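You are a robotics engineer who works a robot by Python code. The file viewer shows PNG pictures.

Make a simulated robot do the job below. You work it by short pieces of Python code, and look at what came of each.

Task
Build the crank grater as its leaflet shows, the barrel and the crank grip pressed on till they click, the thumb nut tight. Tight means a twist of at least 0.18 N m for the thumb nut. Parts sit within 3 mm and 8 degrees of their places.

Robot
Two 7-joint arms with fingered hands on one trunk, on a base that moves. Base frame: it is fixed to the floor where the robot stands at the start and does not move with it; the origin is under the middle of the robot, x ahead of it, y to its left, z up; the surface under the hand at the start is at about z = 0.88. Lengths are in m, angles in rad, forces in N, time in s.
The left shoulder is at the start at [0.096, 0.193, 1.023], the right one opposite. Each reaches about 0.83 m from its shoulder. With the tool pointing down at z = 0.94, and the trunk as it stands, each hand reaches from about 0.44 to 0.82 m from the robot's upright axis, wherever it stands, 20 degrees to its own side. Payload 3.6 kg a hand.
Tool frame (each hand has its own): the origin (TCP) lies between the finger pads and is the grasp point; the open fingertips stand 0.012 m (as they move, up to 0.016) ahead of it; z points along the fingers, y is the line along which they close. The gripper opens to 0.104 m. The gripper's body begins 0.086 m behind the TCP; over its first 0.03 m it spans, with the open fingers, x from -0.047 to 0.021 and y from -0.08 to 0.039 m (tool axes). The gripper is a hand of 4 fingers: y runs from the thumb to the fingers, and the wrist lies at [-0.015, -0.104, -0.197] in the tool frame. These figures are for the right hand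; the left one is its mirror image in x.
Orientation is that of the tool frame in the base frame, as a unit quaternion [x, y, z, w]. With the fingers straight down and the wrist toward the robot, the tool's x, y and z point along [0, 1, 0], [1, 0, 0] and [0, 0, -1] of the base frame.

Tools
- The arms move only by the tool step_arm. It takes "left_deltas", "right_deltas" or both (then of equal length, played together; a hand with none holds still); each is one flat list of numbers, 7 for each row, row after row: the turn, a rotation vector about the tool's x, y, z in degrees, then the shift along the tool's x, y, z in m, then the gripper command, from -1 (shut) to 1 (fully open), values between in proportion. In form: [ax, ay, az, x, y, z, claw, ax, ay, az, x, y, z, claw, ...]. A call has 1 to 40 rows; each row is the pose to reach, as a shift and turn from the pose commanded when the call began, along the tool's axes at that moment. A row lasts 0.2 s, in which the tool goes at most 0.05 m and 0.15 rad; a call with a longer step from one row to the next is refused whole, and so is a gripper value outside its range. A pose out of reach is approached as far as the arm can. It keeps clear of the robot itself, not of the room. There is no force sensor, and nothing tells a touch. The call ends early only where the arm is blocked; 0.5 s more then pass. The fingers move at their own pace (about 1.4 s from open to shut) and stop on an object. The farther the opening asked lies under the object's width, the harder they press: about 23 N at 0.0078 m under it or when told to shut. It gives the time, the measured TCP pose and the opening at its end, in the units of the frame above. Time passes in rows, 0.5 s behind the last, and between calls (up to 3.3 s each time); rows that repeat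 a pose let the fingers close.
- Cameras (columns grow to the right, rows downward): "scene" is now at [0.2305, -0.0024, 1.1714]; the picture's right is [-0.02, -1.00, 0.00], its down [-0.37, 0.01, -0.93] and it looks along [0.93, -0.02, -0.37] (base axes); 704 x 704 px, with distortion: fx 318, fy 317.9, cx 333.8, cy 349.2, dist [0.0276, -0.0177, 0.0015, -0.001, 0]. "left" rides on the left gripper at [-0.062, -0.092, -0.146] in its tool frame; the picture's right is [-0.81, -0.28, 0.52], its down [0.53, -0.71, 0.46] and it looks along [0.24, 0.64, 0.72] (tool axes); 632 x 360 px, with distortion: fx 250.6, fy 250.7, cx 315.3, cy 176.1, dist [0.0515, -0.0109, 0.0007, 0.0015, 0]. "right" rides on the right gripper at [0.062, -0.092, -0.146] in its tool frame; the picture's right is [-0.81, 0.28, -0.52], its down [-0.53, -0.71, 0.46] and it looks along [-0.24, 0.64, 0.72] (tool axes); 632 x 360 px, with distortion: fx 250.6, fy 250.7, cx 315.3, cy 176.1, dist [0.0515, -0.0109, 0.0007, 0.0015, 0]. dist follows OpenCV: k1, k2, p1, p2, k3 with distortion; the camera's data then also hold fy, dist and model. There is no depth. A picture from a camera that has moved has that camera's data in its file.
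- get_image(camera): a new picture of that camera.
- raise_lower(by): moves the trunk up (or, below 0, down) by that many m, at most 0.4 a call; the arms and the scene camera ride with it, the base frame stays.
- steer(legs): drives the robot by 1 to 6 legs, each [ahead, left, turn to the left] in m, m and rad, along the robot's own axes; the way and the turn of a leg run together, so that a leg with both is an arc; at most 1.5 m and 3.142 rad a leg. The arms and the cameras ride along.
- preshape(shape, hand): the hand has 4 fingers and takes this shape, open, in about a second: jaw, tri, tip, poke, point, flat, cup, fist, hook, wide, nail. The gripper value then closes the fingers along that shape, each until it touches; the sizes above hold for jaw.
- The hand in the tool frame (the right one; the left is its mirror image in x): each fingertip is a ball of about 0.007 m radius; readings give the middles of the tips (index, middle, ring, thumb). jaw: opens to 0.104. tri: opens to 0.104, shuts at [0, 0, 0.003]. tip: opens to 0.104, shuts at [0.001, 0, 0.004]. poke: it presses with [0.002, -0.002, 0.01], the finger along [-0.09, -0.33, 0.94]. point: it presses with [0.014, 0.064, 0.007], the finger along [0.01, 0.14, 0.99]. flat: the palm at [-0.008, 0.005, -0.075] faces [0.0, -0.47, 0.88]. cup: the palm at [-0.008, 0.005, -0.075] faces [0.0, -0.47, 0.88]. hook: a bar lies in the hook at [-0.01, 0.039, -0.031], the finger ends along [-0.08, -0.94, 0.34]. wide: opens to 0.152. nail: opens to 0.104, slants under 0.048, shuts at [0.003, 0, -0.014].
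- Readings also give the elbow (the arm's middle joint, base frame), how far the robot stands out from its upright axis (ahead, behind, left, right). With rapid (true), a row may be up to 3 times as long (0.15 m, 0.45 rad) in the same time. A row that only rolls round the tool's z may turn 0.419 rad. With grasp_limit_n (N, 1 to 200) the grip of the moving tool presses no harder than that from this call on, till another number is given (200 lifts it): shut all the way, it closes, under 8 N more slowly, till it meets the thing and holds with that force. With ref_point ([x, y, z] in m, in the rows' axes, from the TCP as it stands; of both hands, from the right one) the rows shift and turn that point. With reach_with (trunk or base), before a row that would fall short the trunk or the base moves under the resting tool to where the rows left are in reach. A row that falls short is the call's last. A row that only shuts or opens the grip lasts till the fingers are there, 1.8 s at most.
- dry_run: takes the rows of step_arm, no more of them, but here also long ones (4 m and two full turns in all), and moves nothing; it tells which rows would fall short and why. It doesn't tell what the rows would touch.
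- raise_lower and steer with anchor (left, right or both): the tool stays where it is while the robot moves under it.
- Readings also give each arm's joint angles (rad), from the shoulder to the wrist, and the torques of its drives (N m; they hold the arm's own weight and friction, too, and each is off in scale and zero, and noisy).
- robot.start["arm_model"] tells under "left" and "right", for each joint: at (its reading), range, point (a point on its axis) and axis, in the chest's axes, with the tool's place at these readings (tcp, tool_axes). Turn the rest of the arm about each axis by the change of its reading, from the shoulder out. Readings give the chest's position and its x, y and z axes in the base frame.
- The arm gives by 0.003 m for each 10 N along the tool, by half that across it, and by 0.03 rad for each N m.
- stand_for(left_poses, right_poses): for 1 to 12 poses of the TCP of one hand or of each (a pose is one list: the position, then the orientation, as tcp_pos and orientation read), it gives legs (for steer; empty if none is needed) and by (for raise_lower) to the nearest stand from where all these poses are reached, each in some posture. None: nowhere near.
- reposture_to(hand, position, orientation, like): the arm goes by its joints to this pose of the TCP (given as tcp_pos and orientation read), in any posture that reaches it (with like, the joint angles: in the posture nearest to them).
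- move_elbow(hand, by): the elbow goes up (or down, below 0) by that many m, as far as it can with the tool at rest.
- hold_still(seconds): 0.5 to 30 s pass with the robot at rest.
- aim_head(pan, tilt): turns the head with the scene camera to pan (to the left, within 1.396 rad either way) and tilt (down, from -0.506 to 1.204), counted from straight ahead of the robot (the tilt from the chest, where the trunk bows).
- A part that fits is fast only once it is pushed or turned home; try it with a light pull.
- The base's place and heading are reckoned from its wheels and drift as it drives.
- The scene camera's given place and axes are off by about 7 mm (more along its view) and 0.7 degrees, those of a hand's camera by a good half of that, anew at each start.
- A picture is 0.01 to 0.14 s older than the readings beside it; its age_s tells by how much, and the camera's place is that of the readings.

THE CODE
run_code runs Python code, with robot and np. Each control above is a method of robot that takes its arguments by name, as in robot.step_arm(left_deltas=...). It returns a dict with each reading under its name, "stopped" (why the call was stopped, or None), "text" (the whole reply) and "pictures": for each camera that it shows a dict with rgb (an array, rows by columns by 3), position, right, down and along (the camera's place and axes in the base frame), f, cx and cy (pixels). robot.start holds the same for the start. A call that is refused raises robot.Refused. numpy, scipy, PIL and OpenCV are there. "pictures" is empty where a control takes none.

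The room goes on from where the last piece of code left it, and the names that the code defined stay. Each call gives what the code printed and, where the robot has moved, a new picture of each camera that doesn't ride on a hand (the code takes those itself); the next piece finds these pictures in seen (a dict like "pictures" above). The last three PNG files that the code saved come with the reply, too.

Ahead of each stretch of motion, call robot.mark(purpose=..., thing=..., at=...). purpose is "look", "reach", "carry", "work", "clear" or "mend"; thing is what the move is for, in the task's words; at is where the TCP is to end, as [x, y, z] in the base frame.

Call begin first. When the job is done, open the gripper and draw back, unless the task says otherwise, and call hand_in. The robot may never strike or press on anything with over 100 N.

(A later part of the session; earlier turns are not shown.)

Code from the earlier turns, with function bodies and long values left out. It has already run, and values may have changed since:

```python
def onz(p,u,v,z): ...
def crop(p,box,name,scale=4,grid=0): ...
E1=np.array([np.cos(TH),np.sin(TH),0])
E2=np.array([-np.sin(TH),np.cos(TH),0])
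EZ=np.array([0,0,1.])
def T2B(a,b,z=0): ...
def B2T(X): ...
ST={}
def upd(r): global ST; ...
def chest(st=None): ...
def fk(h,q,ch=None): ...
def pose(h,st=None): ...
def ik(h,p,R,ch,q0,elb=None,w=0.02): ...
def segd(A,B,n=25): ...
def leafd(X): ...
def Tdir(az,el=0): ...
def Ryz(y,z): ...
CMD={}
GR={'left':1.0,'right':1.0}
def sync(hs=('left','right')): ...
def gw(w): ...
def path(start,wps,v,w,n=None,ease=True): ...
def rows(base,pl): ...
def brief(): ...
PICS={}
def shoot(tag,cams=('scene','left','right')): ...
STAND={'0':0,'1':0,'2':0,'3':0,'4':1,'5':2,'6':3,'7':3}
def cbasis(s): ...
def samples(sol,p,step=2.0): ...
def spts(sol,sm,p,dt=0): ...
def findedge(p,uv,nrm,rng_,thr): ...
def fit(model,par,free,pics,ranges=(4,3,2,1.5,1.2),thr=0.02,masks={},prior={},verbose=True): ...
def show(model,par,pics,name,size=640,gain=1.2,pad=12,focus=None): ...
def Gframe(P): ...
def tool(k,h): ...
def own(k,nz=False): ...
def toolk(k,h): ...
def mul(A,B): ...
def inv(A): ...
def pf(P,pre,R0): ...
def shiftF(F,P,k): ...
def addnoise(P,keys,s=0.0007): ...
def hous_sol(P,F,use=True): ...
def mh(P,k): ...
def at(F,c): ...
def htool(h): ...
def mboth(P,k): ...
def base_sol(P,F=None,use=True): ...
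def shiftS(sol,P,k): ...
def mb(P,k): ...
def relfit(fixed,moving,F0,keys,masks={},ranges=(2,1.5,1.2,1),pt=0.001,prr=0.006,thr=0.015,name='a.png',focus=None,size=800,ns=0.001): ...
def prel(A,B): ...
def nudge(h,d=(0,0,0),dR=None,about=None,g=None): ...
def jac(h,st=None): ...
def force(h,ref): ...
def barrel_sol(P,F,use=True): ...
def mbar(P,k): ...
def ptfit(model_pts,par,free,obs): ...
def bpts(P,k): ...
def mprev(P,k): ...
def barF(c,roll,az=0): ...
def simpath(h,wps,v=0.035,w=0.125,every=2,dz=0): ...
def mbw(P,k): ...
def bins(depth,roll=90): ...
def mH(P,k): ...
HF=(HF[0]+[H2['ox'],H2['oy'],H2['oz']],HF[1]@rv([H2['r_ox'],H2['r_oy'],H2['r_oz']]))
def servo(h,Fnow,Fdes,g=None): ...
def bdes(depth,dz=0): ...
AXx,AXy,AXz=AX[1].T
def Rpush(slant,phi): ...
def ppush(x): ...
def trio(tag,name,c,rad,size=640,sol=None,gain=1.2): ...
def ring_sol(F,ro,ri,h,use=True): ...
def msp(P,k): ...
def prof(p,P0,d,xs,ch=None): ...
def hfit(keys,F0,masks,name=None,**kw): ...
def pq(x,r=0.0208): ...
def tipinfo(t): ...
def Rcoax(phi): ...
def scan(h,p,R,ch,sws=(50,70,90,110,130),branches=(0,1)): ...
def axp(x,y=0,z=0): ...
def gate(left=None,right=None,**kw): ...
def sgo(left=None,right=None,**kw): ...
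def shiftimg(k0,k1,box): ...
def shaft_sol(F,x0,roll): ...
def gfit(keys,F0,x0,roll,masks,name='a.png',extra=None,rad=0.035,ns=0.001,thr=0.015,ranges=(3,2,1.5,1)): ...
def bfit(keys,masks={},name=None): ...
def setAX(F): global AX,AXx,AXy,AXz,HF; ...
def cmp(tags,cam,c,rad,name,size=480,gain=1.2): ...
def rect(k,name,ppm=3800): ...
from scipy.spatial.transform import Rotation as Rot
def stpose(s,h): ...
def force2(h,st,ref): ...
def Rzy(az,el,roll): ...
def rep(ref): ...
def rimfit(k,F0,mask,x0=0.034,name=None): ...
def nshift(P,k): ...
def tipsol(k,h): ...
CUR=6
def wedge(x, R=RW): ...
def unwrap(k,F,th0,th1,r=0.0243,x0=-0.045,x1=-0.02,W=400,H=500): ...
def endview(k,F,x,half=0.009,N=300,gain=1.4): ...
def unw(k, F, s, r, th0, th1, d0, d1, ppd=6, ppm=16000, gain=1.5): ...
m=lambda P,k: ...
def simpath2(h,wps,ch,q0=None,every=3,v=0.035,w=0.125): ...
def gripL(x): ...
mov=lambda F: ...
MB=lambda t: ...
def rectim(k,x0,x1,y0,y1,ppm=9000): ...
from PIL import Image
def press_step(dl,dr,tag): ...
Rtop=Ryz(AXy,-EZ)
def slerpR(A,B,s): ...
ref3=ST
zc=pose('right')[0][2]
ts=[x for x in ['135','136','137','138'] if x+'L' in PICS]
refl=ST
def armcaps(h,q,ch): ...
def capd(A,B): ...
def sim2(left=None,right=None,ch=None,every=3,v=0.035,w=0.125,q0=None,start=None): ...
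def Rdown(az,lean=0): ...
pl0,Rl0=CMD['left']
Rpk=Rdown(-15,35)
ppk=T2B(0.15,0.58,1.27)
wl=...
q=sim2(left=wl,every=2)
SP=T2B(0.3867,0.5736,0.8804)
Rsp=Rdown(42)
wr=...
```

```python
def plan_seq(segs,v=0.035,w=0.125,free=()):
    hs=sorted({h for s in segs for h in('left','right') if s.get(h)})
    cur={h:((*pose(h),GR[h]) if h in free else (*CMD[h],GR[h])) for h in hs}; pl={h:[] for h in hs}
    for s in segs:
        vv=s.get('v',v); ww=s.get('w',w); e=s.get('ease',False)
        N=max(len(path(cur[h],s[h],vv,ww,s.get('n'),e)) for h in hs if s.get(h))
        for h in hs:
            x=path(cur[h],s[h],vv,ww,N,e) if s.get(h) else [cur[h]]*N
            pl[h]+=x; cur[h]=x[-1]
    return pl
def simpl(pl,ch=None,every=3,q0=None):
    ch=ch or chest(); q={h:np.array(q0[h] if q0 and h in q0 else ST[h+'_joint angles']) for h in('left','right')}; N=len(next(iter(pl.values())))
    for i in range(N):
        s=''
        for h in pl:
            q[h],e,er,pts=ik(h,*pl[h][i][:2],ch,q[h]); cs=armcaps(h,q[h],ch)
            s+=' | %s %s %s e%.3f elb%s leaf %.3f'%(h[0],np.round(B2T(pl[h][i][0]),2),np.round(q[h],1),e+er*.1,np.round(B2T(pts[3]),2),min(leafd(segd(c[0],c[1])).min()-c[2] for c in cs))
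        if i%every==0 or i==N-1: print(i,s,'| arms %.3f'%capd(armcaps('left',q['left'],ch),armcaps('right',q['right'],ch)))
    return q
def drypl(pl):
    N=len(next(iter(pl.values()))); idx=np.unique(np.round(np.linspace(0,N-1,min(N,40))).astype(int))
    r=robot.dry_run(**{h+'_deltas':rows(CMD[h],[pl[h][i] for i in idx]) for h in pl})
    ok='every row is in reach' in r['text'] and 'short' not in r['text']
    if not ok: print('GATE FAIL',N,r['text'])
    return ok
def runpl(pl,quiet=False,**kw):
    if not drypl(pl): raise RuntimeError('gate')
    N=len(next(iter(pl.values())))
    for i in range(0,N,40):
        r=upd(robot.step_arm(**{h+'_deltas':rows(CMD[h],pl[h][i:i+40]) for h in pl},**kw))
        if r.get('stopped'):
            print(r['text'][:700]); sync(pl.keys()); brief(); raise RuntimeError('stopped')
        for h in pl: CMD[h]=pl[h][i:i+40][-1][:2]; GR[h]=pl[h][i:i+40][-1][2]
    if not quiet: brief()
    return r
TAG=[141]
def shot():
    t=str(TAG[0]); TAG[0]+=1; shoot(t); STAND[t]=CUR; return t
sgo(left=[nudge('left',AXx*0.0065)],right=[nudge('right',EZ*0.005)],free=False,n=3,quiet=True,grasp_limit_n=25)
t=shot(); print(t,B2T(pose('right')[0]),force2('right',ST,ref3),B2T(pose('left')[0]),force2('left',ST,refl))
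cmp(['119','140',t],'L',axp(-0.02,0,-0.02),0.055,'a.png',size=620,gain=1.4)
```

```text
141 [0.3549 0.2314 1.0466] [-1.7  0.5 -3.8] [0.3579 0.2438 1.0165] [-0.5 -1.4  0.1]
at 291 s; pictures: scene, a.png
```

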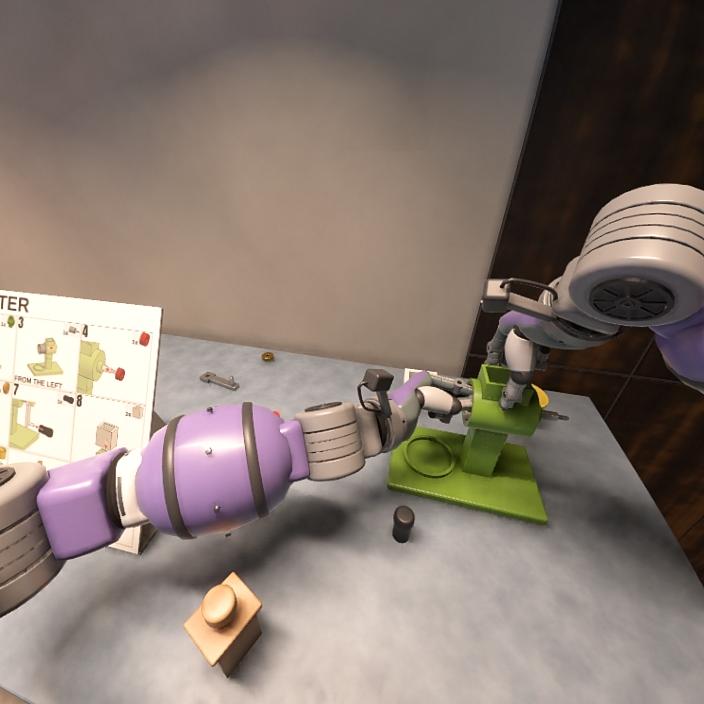

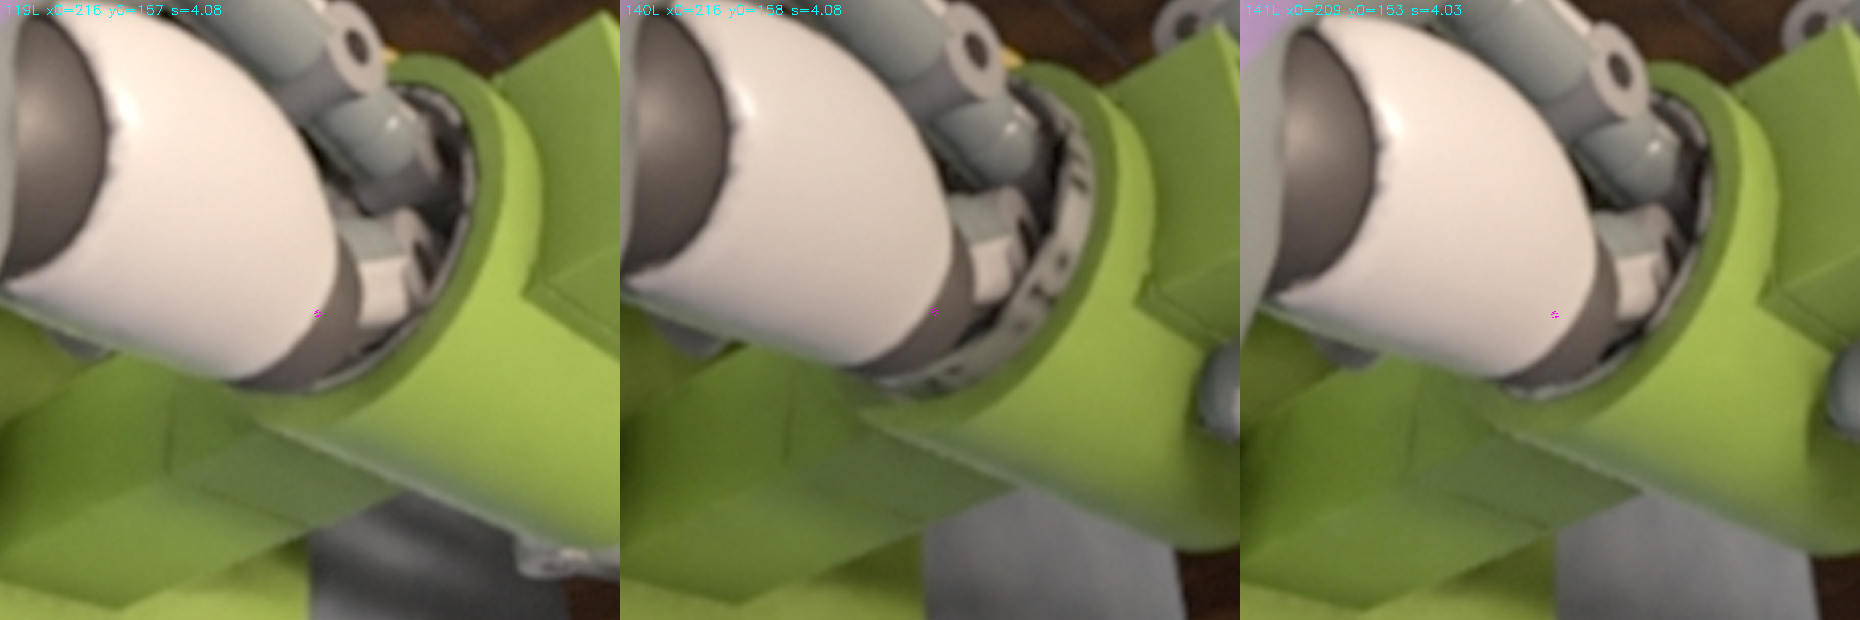

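```python
cmp(['124','140','141'],'S',axp(0.066),0.035,'a.png',size=560,gain=1.5)
pl0,Rl0=CMD['left']; pr0=pose('right')[0]
Rpk=Rdown(-15,50); ppk=T2B(0.20,0.56,1.27)
hov=SP+EZ*0.055
segs=[dict(left=[(pl0+AXx*0.001,Rl0,-1)],right=[(pr0,Rtop,gw(0.052))],n=1),
      dict(left=[(pl0-AXx*0.045,Rl0,-1)],right=[(pr0+EZ*0.001,Rtop,gw(0.052))],n=3),
      dict(left=[(T2B(0.31,0.37,1.10),slerpR(Rl0,Rpk,0.25),-1),(T2B(0.25,0.47,1.21),slerpR(Rl0,Rpk,0.65),-1)],right=[(pr0+EZ*0.055,Rtop,gw(0.05)),(T2B(0.365,0.29,1.10),Rdown(10),gw(0.045))]),
      dict(left=[(ppk,Rpk,-1)],right=[(T2B(0.375,0.42,1.05),Rdown(28),gw(0.04))]),
      dict(right=[(SP+EZ*0.09-E2*0.02,Rsp,gw(0.036)),(hov,Rsp,gw(0.036))],ease=True)]
pl=plan_seq(segs); q=simpl(pl,every=2); drypl(pl)
```

```text
0  | l [0.36 0.24 1.02] [ 1.6  0.3 -1.5  1.7  0.3 -0.3  2.5] e0.000 elb[0.06 0.66 1.04] leaf 0.050 | r [0.35 0.23 1.05] [ 1.8  1.1 -1.   2.2 -2.1  1.8 -1.9] e0.000 elb[ 0.19 -0.05  1.14] leaf 0.331 | arms -0.038
2  | l [0.36 0.27 1.02] [ 1.7  0.4 -1.5  1.7  0.3 -0.3  2.5] e0.000 elb[0.05 0.68 1.05] leaf 0.043 | r [0.35 0.23 1.05] [ 1.8  1.1 -1.   2.2 -2.1  1.8 -1.9] e0.000 elb[ 0.19 -0.04  1.14] leaf 0.331 | arms -0.018
4  | l [0.34 0.31 1.04] [ 1.8  0.5 -1.5  1.8  0.3 -0.3  2.5] e0.000 elb[0.04 0.72 1.08] leaf 0.048 | r [0.35 0.23 1.06] [ 1.8  1.1 -1.   2.2 -2.1  1.8 -1.9] e0.000 elb[ 0.19 -0.04  1.14] leaf 0.333 | arms 0.012
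6  | l [0.32 0.35 1.08] [ 2.   0.7 -1.6  2.   0.4 -0.4  2.4] e0.000 elb[0.01 0.76 1.14] leaf 0.078 | r [0.35 0.23 1.09] [ 1.9  1.  -1.   2.2 -2.   1.9 -1.9] e0.000 elb[ 0.19 -0.04  1.15] leaf 0.338 | arms 0.058
8  | l [0.3  0.39 1.13] [ 2.2  0.8 -1.7  2.2  0.5 -0.5  2.3] e0.000 elb[-0.03  0.78  1.2 ] leaf 0.105 | r [0.36 0.24 1.1 ] [ 1.9  1.  -0.9  2.1 -2.   1.9 -2. ] e0.000 elb[ 0.2  -0.03  1.16] leaf 0.336 | arms 0.098
10  | l [0.27 0.43 1.17] [ 2.5  0.9 -1.8  2.3  0.6 -0.5  2.1] e0.000 elb[-0.07  0.79  1.24] leaf 0.111 | r [0.36 0.27 1.1 ] [ 2.   0.9 -1.   2.1 -2.   1.9 -2. ] e0.000 elb[ 0.21 -0.01  1.16] leaf 0.319 | arms 0.082
12  | l [0.25 0.47 1.21] [ 2.7  1.  -1.8  2.3  0.8 -0.6  1.8] e0.000 elb[-0.12  0.8   1.27] leaf 0.125 | r [0.36 0.29 1.1 ] [ 2.   0.9 -1.   2.  -2.   1.8 -2. ] e0.000 elb[0.22 0.01 1.16] leaf 0.303 | arms 0.083
14  | l [0.23 0.51 1.23] [ 2.8  1.1 -1.9  2.4  0.9 -0.6  1.6] e0.000 elb[-0.16  0.81  1.27] leaf 0.135 | r [0.37 0.34 1.08] [ 1.9  0.8 -1.   2.  -2.1  1.7 -2.1] e0.000 elb[0.24 0.04 1.15] leaf 0.260 | arms 0.079
16  | l [0.21 0.54 1.26] [ 3.   1.3 -1.9  2.4  0.9 -0.6  1.3] e0.000 elb[-0.2   0.81  1.25] leaf 0.131 | r [0.37 0.39 1.06] [ 1.9  0.7 -1.1  1.9 -2.1  1.7 -2.2] e0.000 elb[0.25 0.08 1.14] leaf 0.217 | arms 0.093
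18  | l [0.2  0.56 1.27] [ 3.   1.3 -1.9  2.4  1.  -0.6  1.1] e0.000 elb[-0.22  0.81  1.24] leaf 0.134 | r [0.38 0.43 1.04] [ 1.9  0.6 -1.1  1.8 -2.2  1.6 -2.2] e0.000 elb[0.25 0.1  1.13] leaf 0.183 | arms 0.101
20  | l [0.2  0.56 1.27] [ 3.   1.3 -1.9  2.4  1.  -0.6  1.1] e0.000 elb[-0.22  0.81  1.24] leaf 0.134 | r [0.38 0.48 1.01] [ 1.9  0.4 -1.2  1.7 -2.2  1.5 -2.3] e0.000 elb[0.25 0.14 1.12] leaf 0.139 | arms 0.096
22  | l [0.2  0.56 1.27] [ 3.   1.3 -1.9  2.4  1.  -0.6  1.1] e0.000 elb[-0.22  0.81  1.24] leaf 0.134 | r [0.39 0.54 0.98] [ 1.8  0.3 -1.2  1.5 -2.2  1.4 -2.4] e0.000 elb[0.25 0.18 1.11] leaf 0.098 | arms 0.090
24  | l [0.2  0.56 1.27] [ 3.   1.3 -1.9  2.4  1.  -0.6  1.1] e0.000 elb[-0.22  0.81  1.24] leaf 0.134 | r [0.39 0.57 0.94] [ 1.8  0.2 -1.2  1.3 -2.3  1.3 -2.5] e0.000 elb[0.24 0.21 1.09] leaf 0.073 | arms 0.100
25  | l [0.2  0.56 1.27] [ 3.   1.3 -1.9  2.4  1.  -0.6  1.1] e0.000 elb[-0.22  0.81  1.24] leaf 0.134 | r [0.39 0.57 0.94] [ 1.8  0.2 -1.3  1.3 -2.3  1.2 -2.5] e0.000 elb[0.24 0.22 1.09] leaf 0.069 | arms 0.104
at 291 s; pictures: scene, a.png
```

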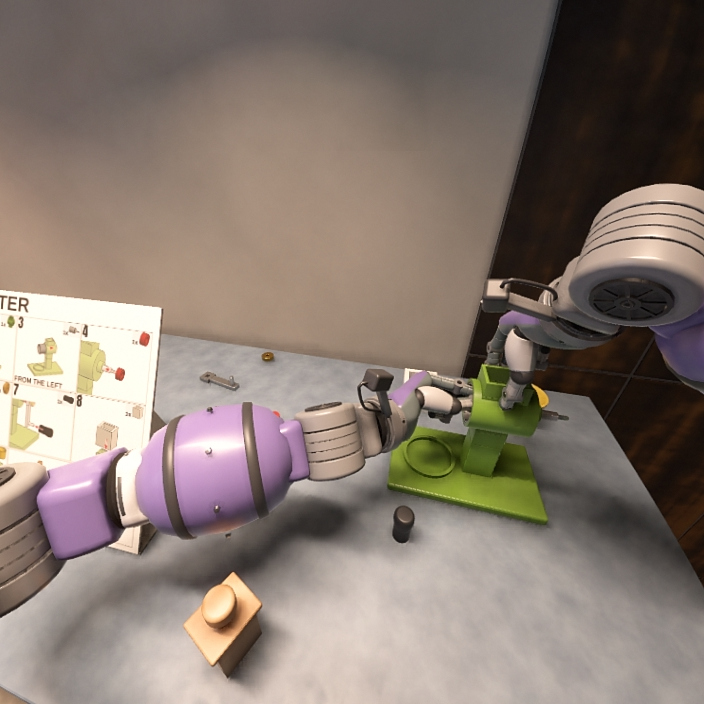

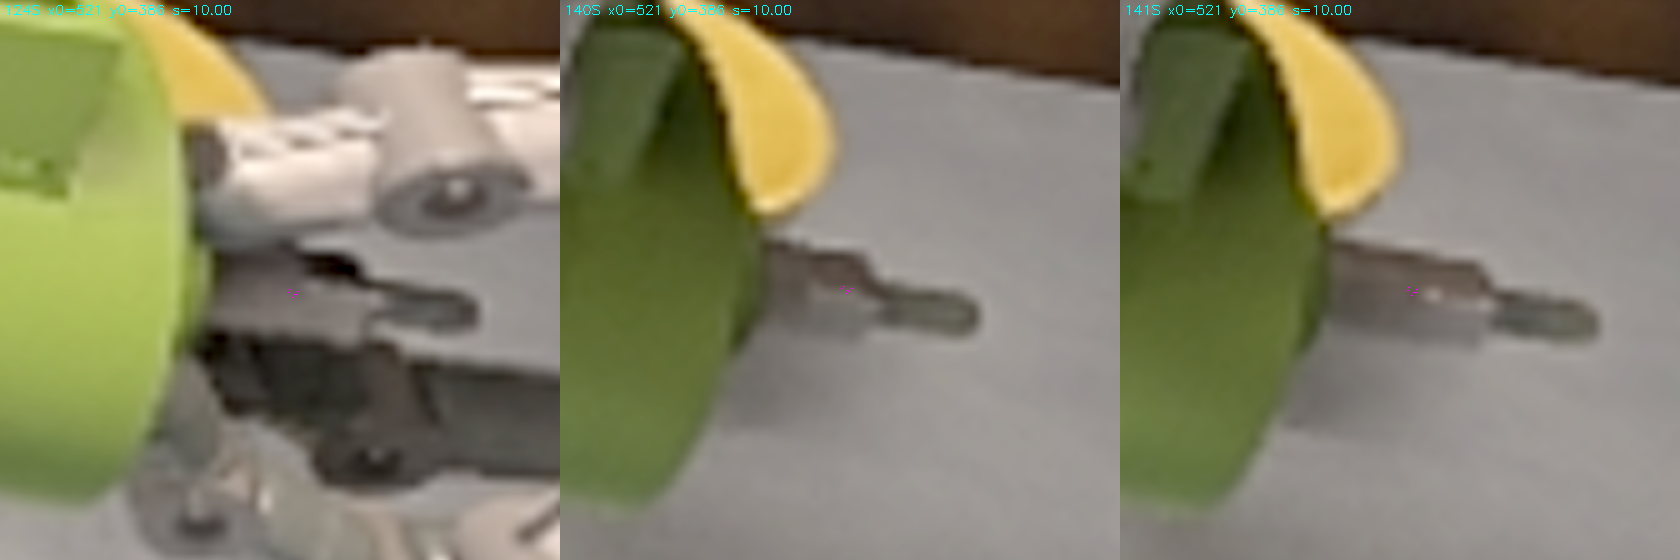

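```python
robot.mark(purpose='reach',thing='spacer',at=[float(x) for x in SP+EZ*0.012])
segs=[dict(left=[(pl0-AXx*0.045,Rl0,-1,0.012)],right=[(pr0,Rtop,gw(0.052),0.05),(pr0+EZ*0.001,Rtop,gw(0.052),0.0003)],n=4),
      dict(left=[(T2B(0.31,0.37,1.10),slerpR(Rl0,Rpk,0.25),-1),(T2B(0.25,0.47,1.21),slerpR(Rl0,Rpk,0.65),-1)],right=[(pr0+EZ*0.055,Rtop,gw(0.05)),(T2B(0.365,0.29,1.10),Rdown(10),gw(0.045))]),
      dict(left=[(ppk,Rpk,-1)],right=[(T2B(0.375,0.42,1.05),Rdown(25),gw(0.04))]),
      dict(right=[(SP+EZ*0.085-E2*0.015,Rdown(36),gw(0.036))],ease=True)]
pl=plan_seq(segs); runpl(pl,grasp_limit_n=25)
t=shot(); print(t)
for k,n in((t+'L','l.png'),(t+'R','r.png')):
    im=Image.fromarray(PICS[k]['rgb']); im=im.resize((im.width*2,im.height*2),Image.LANCZOS); im.save(n)
```

```text
left T [0.2004 0.5597 1.2734] cmd-meas mm [-0.4  0.3 -3.4] 0.16deg w 0.0 q [2.653, 1.332, -1.518, 2.428, 1.052, -0.668, 1.025] elb [-0.205  0.819  1.223] leaf 0.332
right T [0.3852 0.5571 0.9655] cmd-meas mm [ 1.5  1.5 -0.1] 0.40deg w 0.0371 q [1.885, 0.236, -1.304, 1.386, -2.26, 1.314, -2.306] elb [0.246 0.206 1.117] leaf 0.163
142
at 296 s; pictures: scene, l.png, r.png
```

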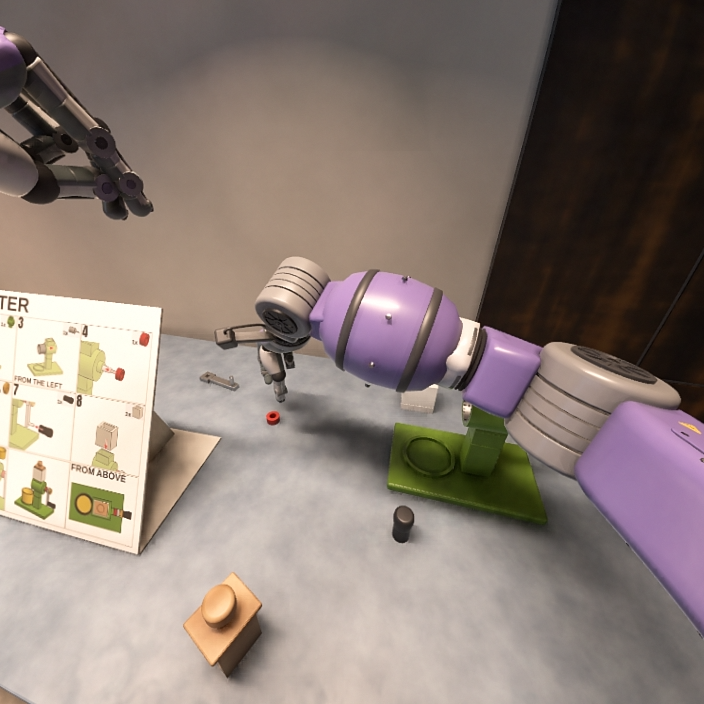

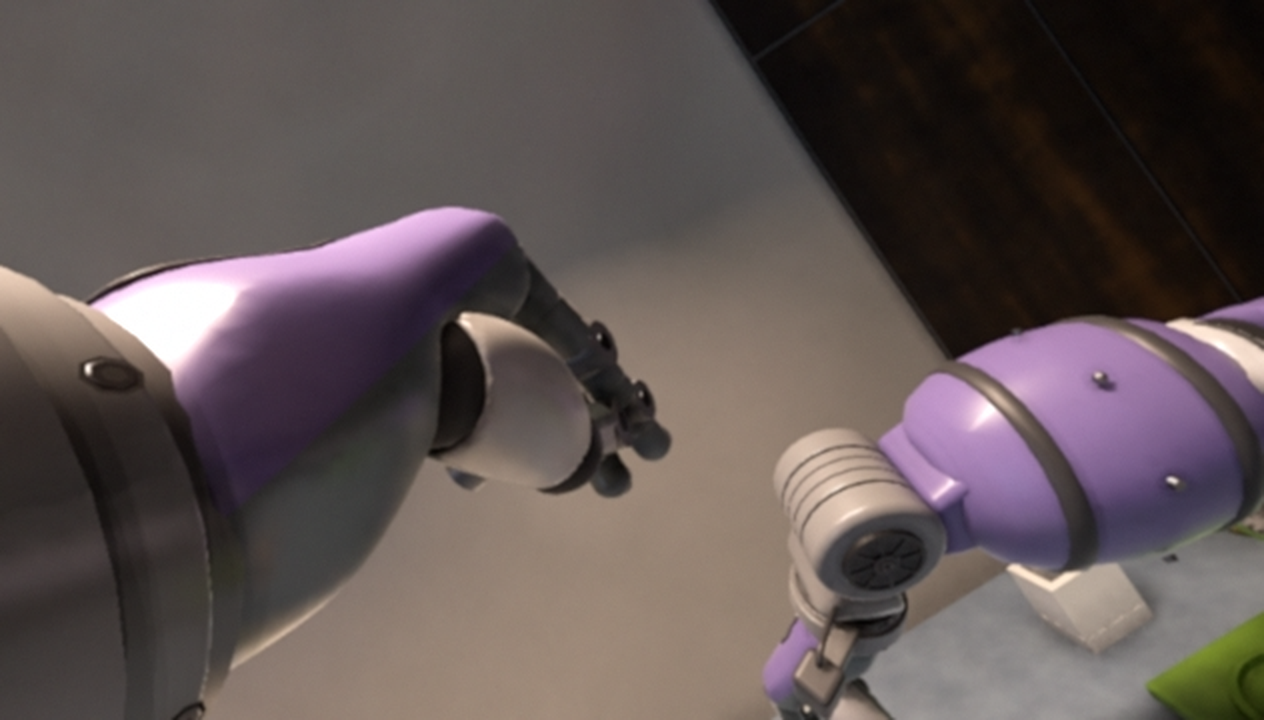

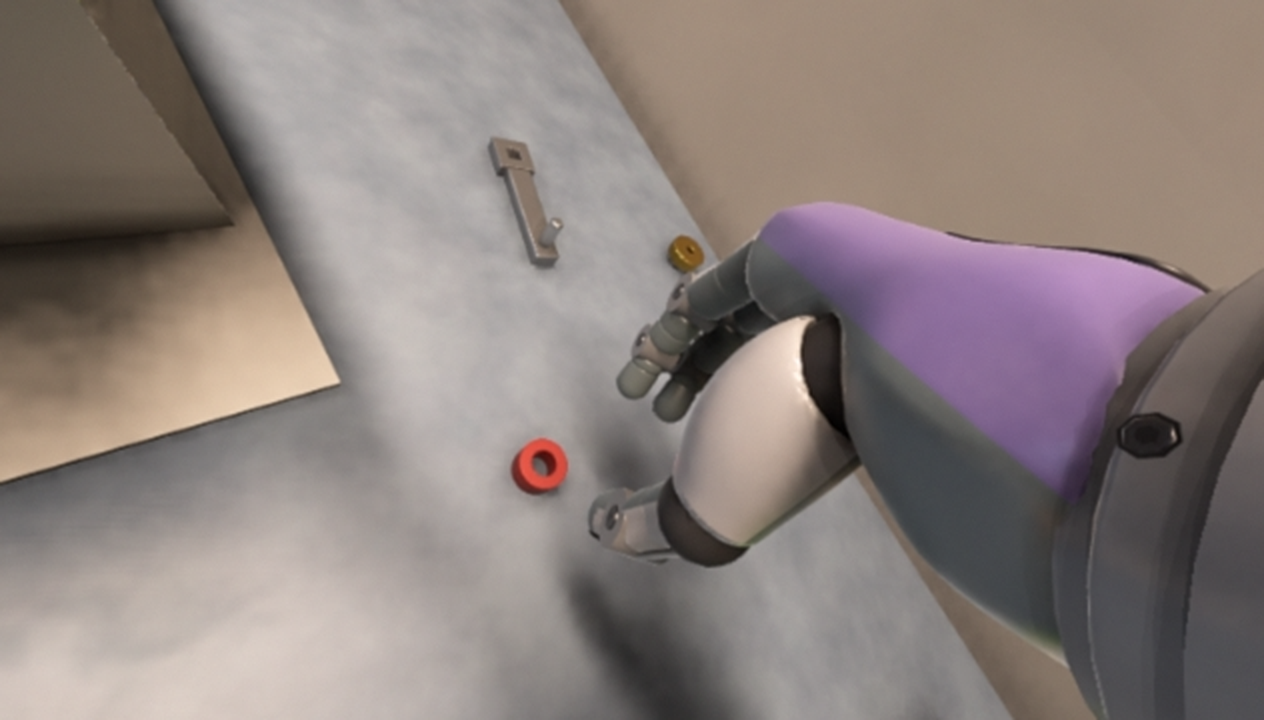

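```python
TZ=0.8804; RT=np.array([E1,E2,EZ]).T
pR=own('142R'); pS=own('142S')
x=onz(pR,270.5,232.5,TZ+0.009); print(B2T(x), B2T(onz(pS,273,417,TZ+0.009)))
PS=dict(a=B2T(x)[0],b=B2T(x)[1],ro=0.012,ri=0.0063,h=0.0115); PS,fr,pr=addnoise(PS,['142S'],0.003)
msp=lambda P,k:shiftS(ring_sol((T2B(P['a'],P['b'],TZ),RT),P['ro'],P['ri'],P['h']),P,k)
ps={'142R':pR,'142S':pS}
PS=fit(msp,PS,list(PS),ps,ranges=(3,2,1.5,1),prior=dict(pr,ro=.001,ri=.001,h=.002))
show(msp,PS,ps,'a.png',size=700,pad=8)
crop(pR,(230,55,370,150),'b.png',scale=10,grid=10)
```

```text
[0.3865 0.5723 0.8894] [0.387  0.5713 0.8894]
a=387.16(0.21)  b=572.79(0.11)  ro=11.91(0.11)  ri=6.03(0.14)  h=10.87(0.43)  n_142Sx=0.85(1.66)  n_142Sy=0.08(1.42)  n_142Sz=0.71(2.03)
    142R 85 / 85 med 0.08    142S 35 / 35 med 0.14
at 296 s; pictures: a.png, b.png
```

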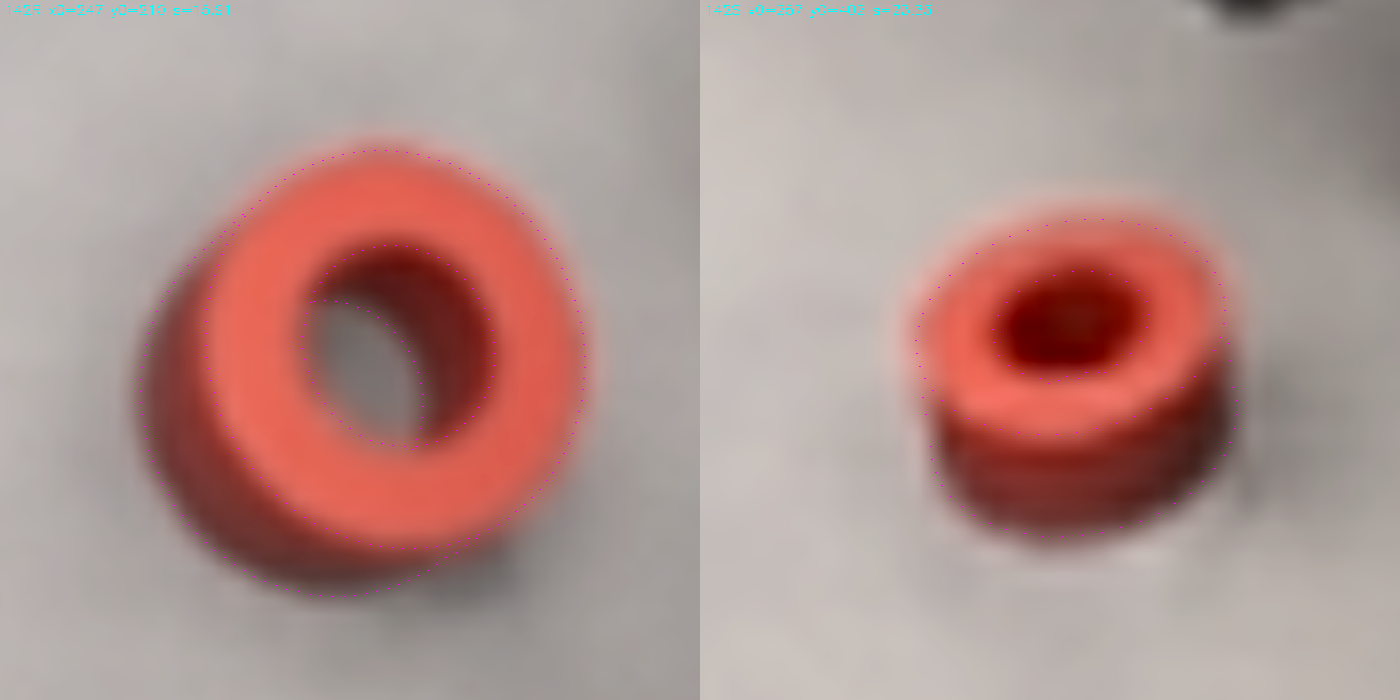

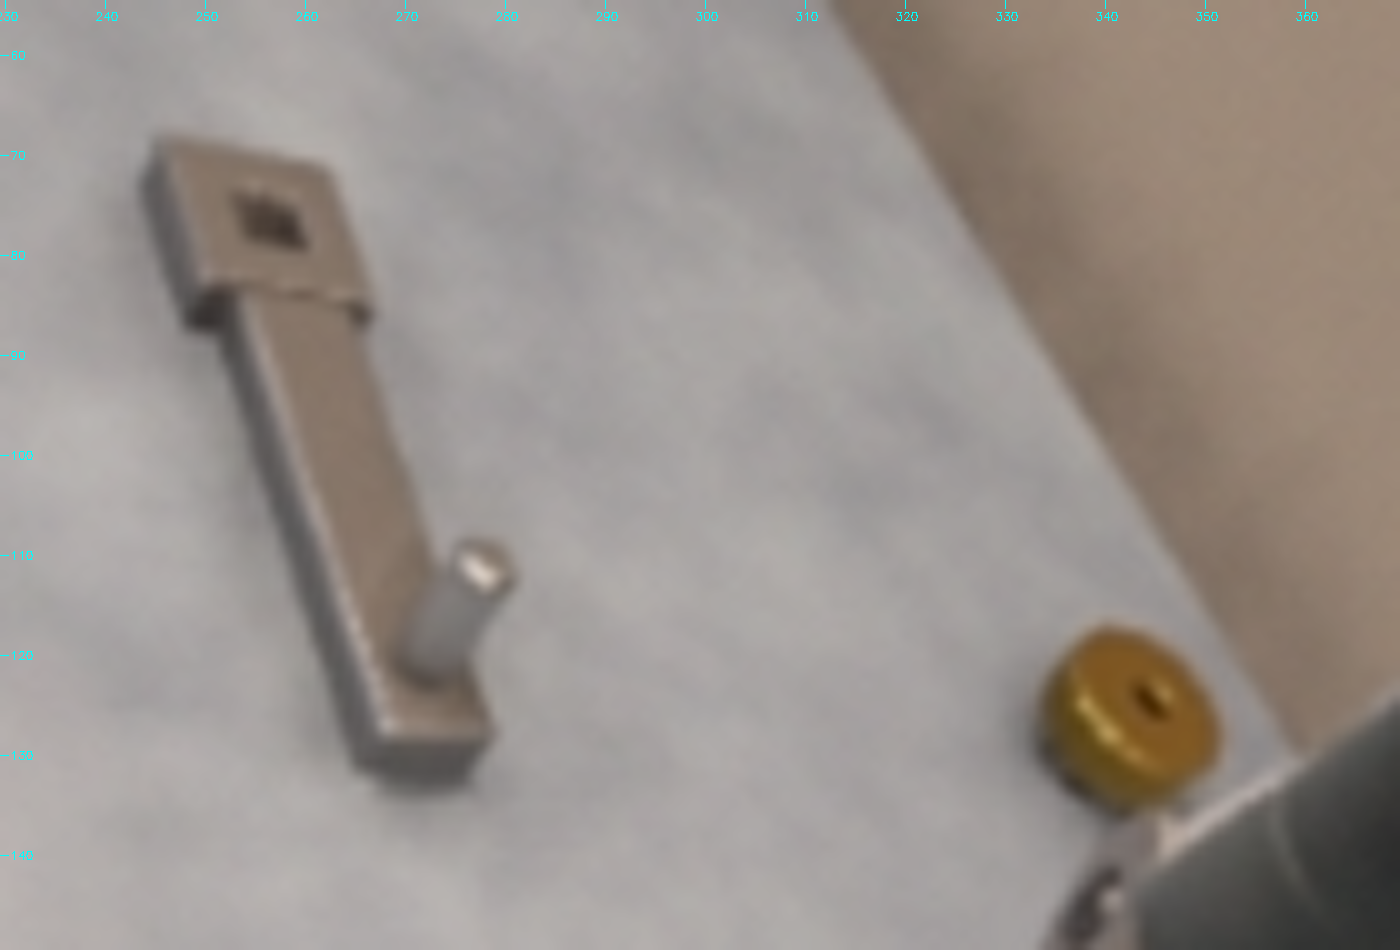

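```python
SP=T2B(PS['a'],PS['b'],TZ); Rsp=Rdown(38,-1.5)
ref=ST
sgo(right=[(SP+EZ*0.04,Rsp,gw(0.034)),(SP+EZ*0.0115,Rsp,gw(0.034),0.012)],free=False,grasp_limit_n=10)
t1=shot(); print(t1,force2('right',ST,ref),ST['right_fingertips'])
show(lambda P,k:msp(PS,'x')+tipsol(k,'right'),{}, {k:own(k) for k in [t1+'R',t1+'S']},'a.png',focus=(SP+EZ*0.008,0.035),size=700)
```

```text
left T [0.2005 0.5598 1.2733] cmd-meas mm [-0.5  0.2 -3.3] 0.16deg w 0.0 q [2.653, 1.332, -1.518, 2.428, 1.052, -0.668, 1.025] elb [-0.205  0.819  1.223] leaf 0.332
right T [0.3864 0.572  0.8924] cmd-meas mm [ 0.8  0.8 -0.5] 0.32deg w 0.0337 q [1.789, 0.182, -1.37, 1.264, -2.309, 1.171, -2.344] elb [0.236 0.221 1.085] leaf 0.157
143 [-0.7 -0.  -1. ] [[0.0093, 0.0243, 0.0043], [-0.0093, 0.0238, 0.0036], [-0.0249, -0.0066, -0.0548], [0.0002, -0.0248, 0.0032]]
at 298 s; pictures: scene, a.png
```

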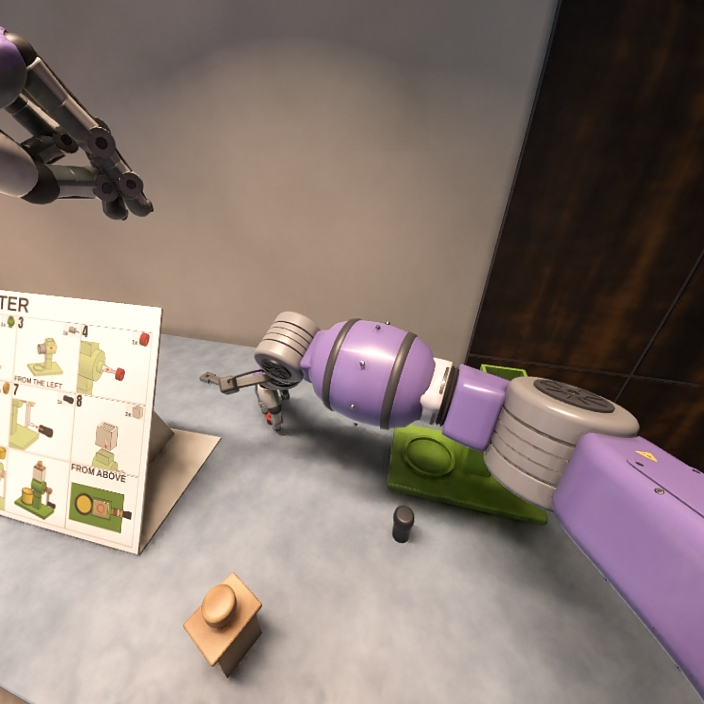

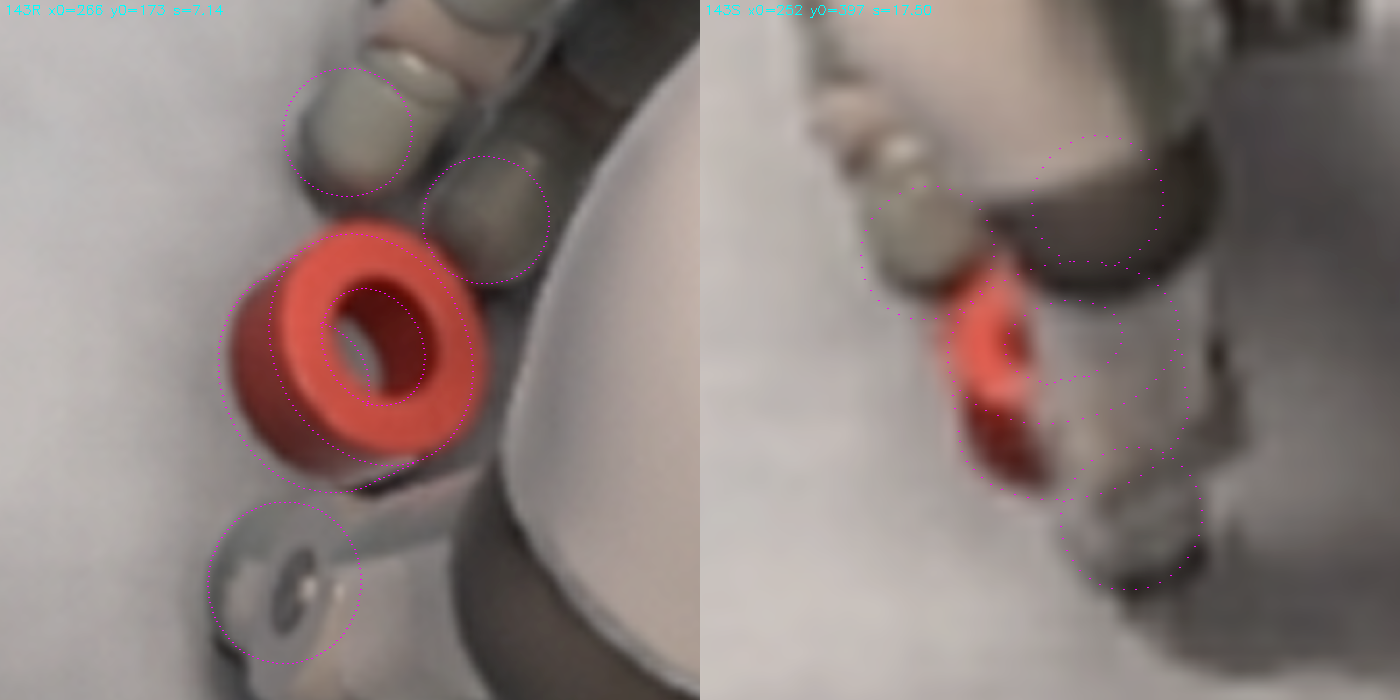

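```python
sgo(right=[nudge('right',-EZ*0.0006,g=-1)],free=False,n=1,quiet=True,grasp_limit_n=10)
if ST['right_grip_width']>0.024: sgo(right=[nudge('right',g=-1)],free=False,n=3,quiet=True,grasp_limit_n=10)
t2=shot(); print(t2,B2T(pose('right')[0]),force2('right',ST,ref),ST['right_grip_width'],ST['right_fingertips'])
show(lambda P,k:msp(PS,'x')+tipsol(k,'right'),{}, {k:own(k) for k in [t2+'R',t2+'S']},'a.png',focus=(SP+EZ*0.008,0.035),size=700)
```

```text
144 [0.3864 0.572  0.8924] [-1.2 -0.6 -0.4] 0.0151 [[0.0084, 0.0143, 0.0042], [-0.0091, 0.0141, 0.0042], [-0.0247, -0.0076, -0.0604], [0.0007, -0.017, 0.0032]]
at 300 s; pictures: scene, a.png
```

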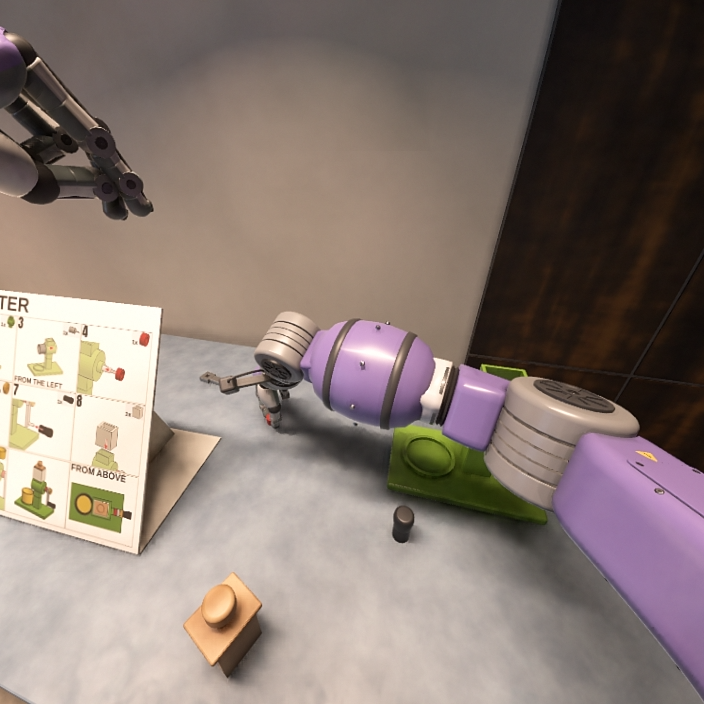

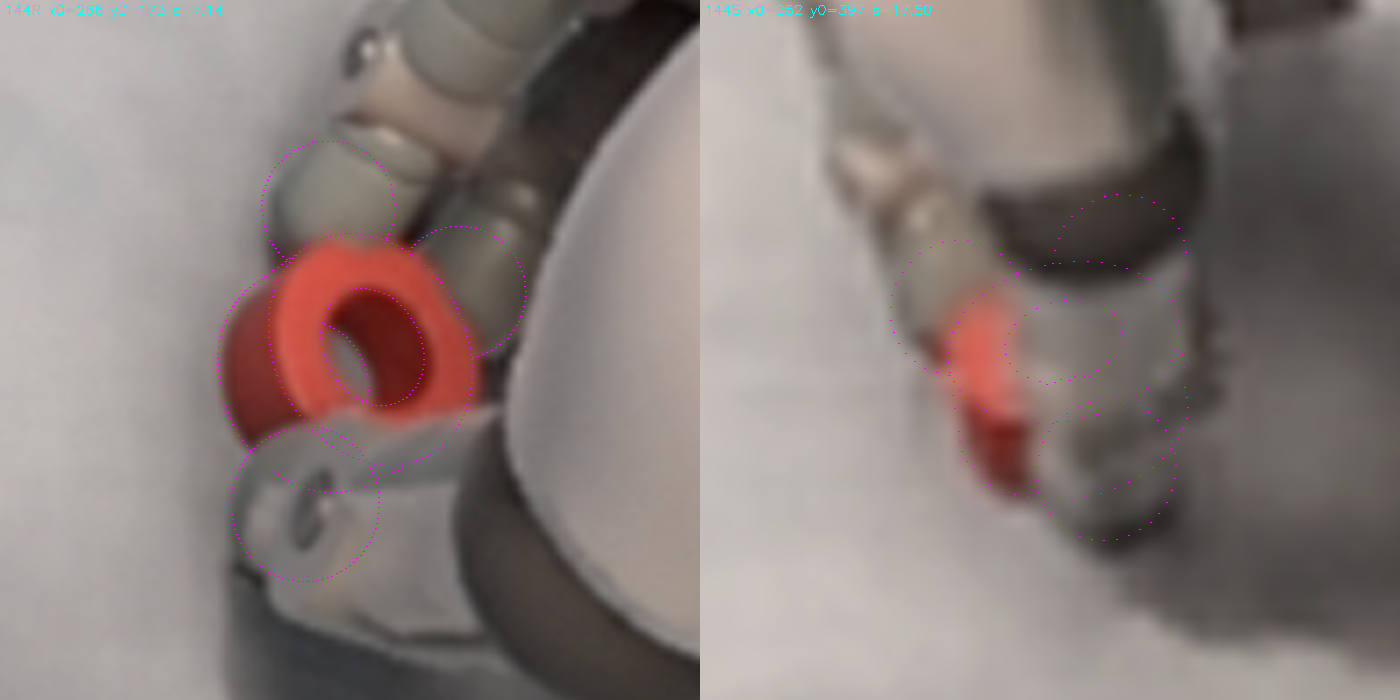

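```python
Ft=pose('right'); SPH=mul(inv(Ft),(np.array([Ft[0][0],Ft[0][1],TZ]),Rdown(38))); print(SPH[0],np.degrees(Rot.from_matrix(SPH[1]).as_rotvec()))
robot.mark(purpose='reach',thing='drum',at=[float(x) for x in pose('left')[0]])
upd(robot.preshape(shape='point',hand='left')); print(ST['text'][:400]); 
t=shot(); print(ST['left_fingertips'],ST['left_grip_width'],ST['right_grip_width'])
trio(t,'a.png',pose('left')[0]+pose('left')[1]@[0,0.03,-0.03],0.09)
```

```text
[0.     0.0003 0.012 ] [-1.263   0.2169 -0.0356]
time: 301.2
left_tcp_pos: [0.6433, 0.1266, 1.2732]
left_orientation: [0.658, 0.623, 0.292, 0.307]
left_grip_width: 0.0
left_shape: point
left_fingertips: [[-0.0143, 0.0652, -0.0007], [0.0102, -0.0082, -0.0516], [0.0251, -0.0102, -0.0584], [-0.0198, 0.0337, -0.028]]
left_joint angles: [2.653, 1.332, -1.518, 2.428, 1.052, -0.668, 1.025]
left_joint torques: [6.79, -4.0, 5.89, -1.73, -0.52, 0.39, 0.02
[[-0.0143, 0.0652, -0.0007], [0.0102, -0.0082, -0.0516], [0.0251, -0.0102, -0.0584], [-0.0198, 0.0337, -0.028]] 0.0 0.0149
at 301 s; pictures: scene, a.png
```

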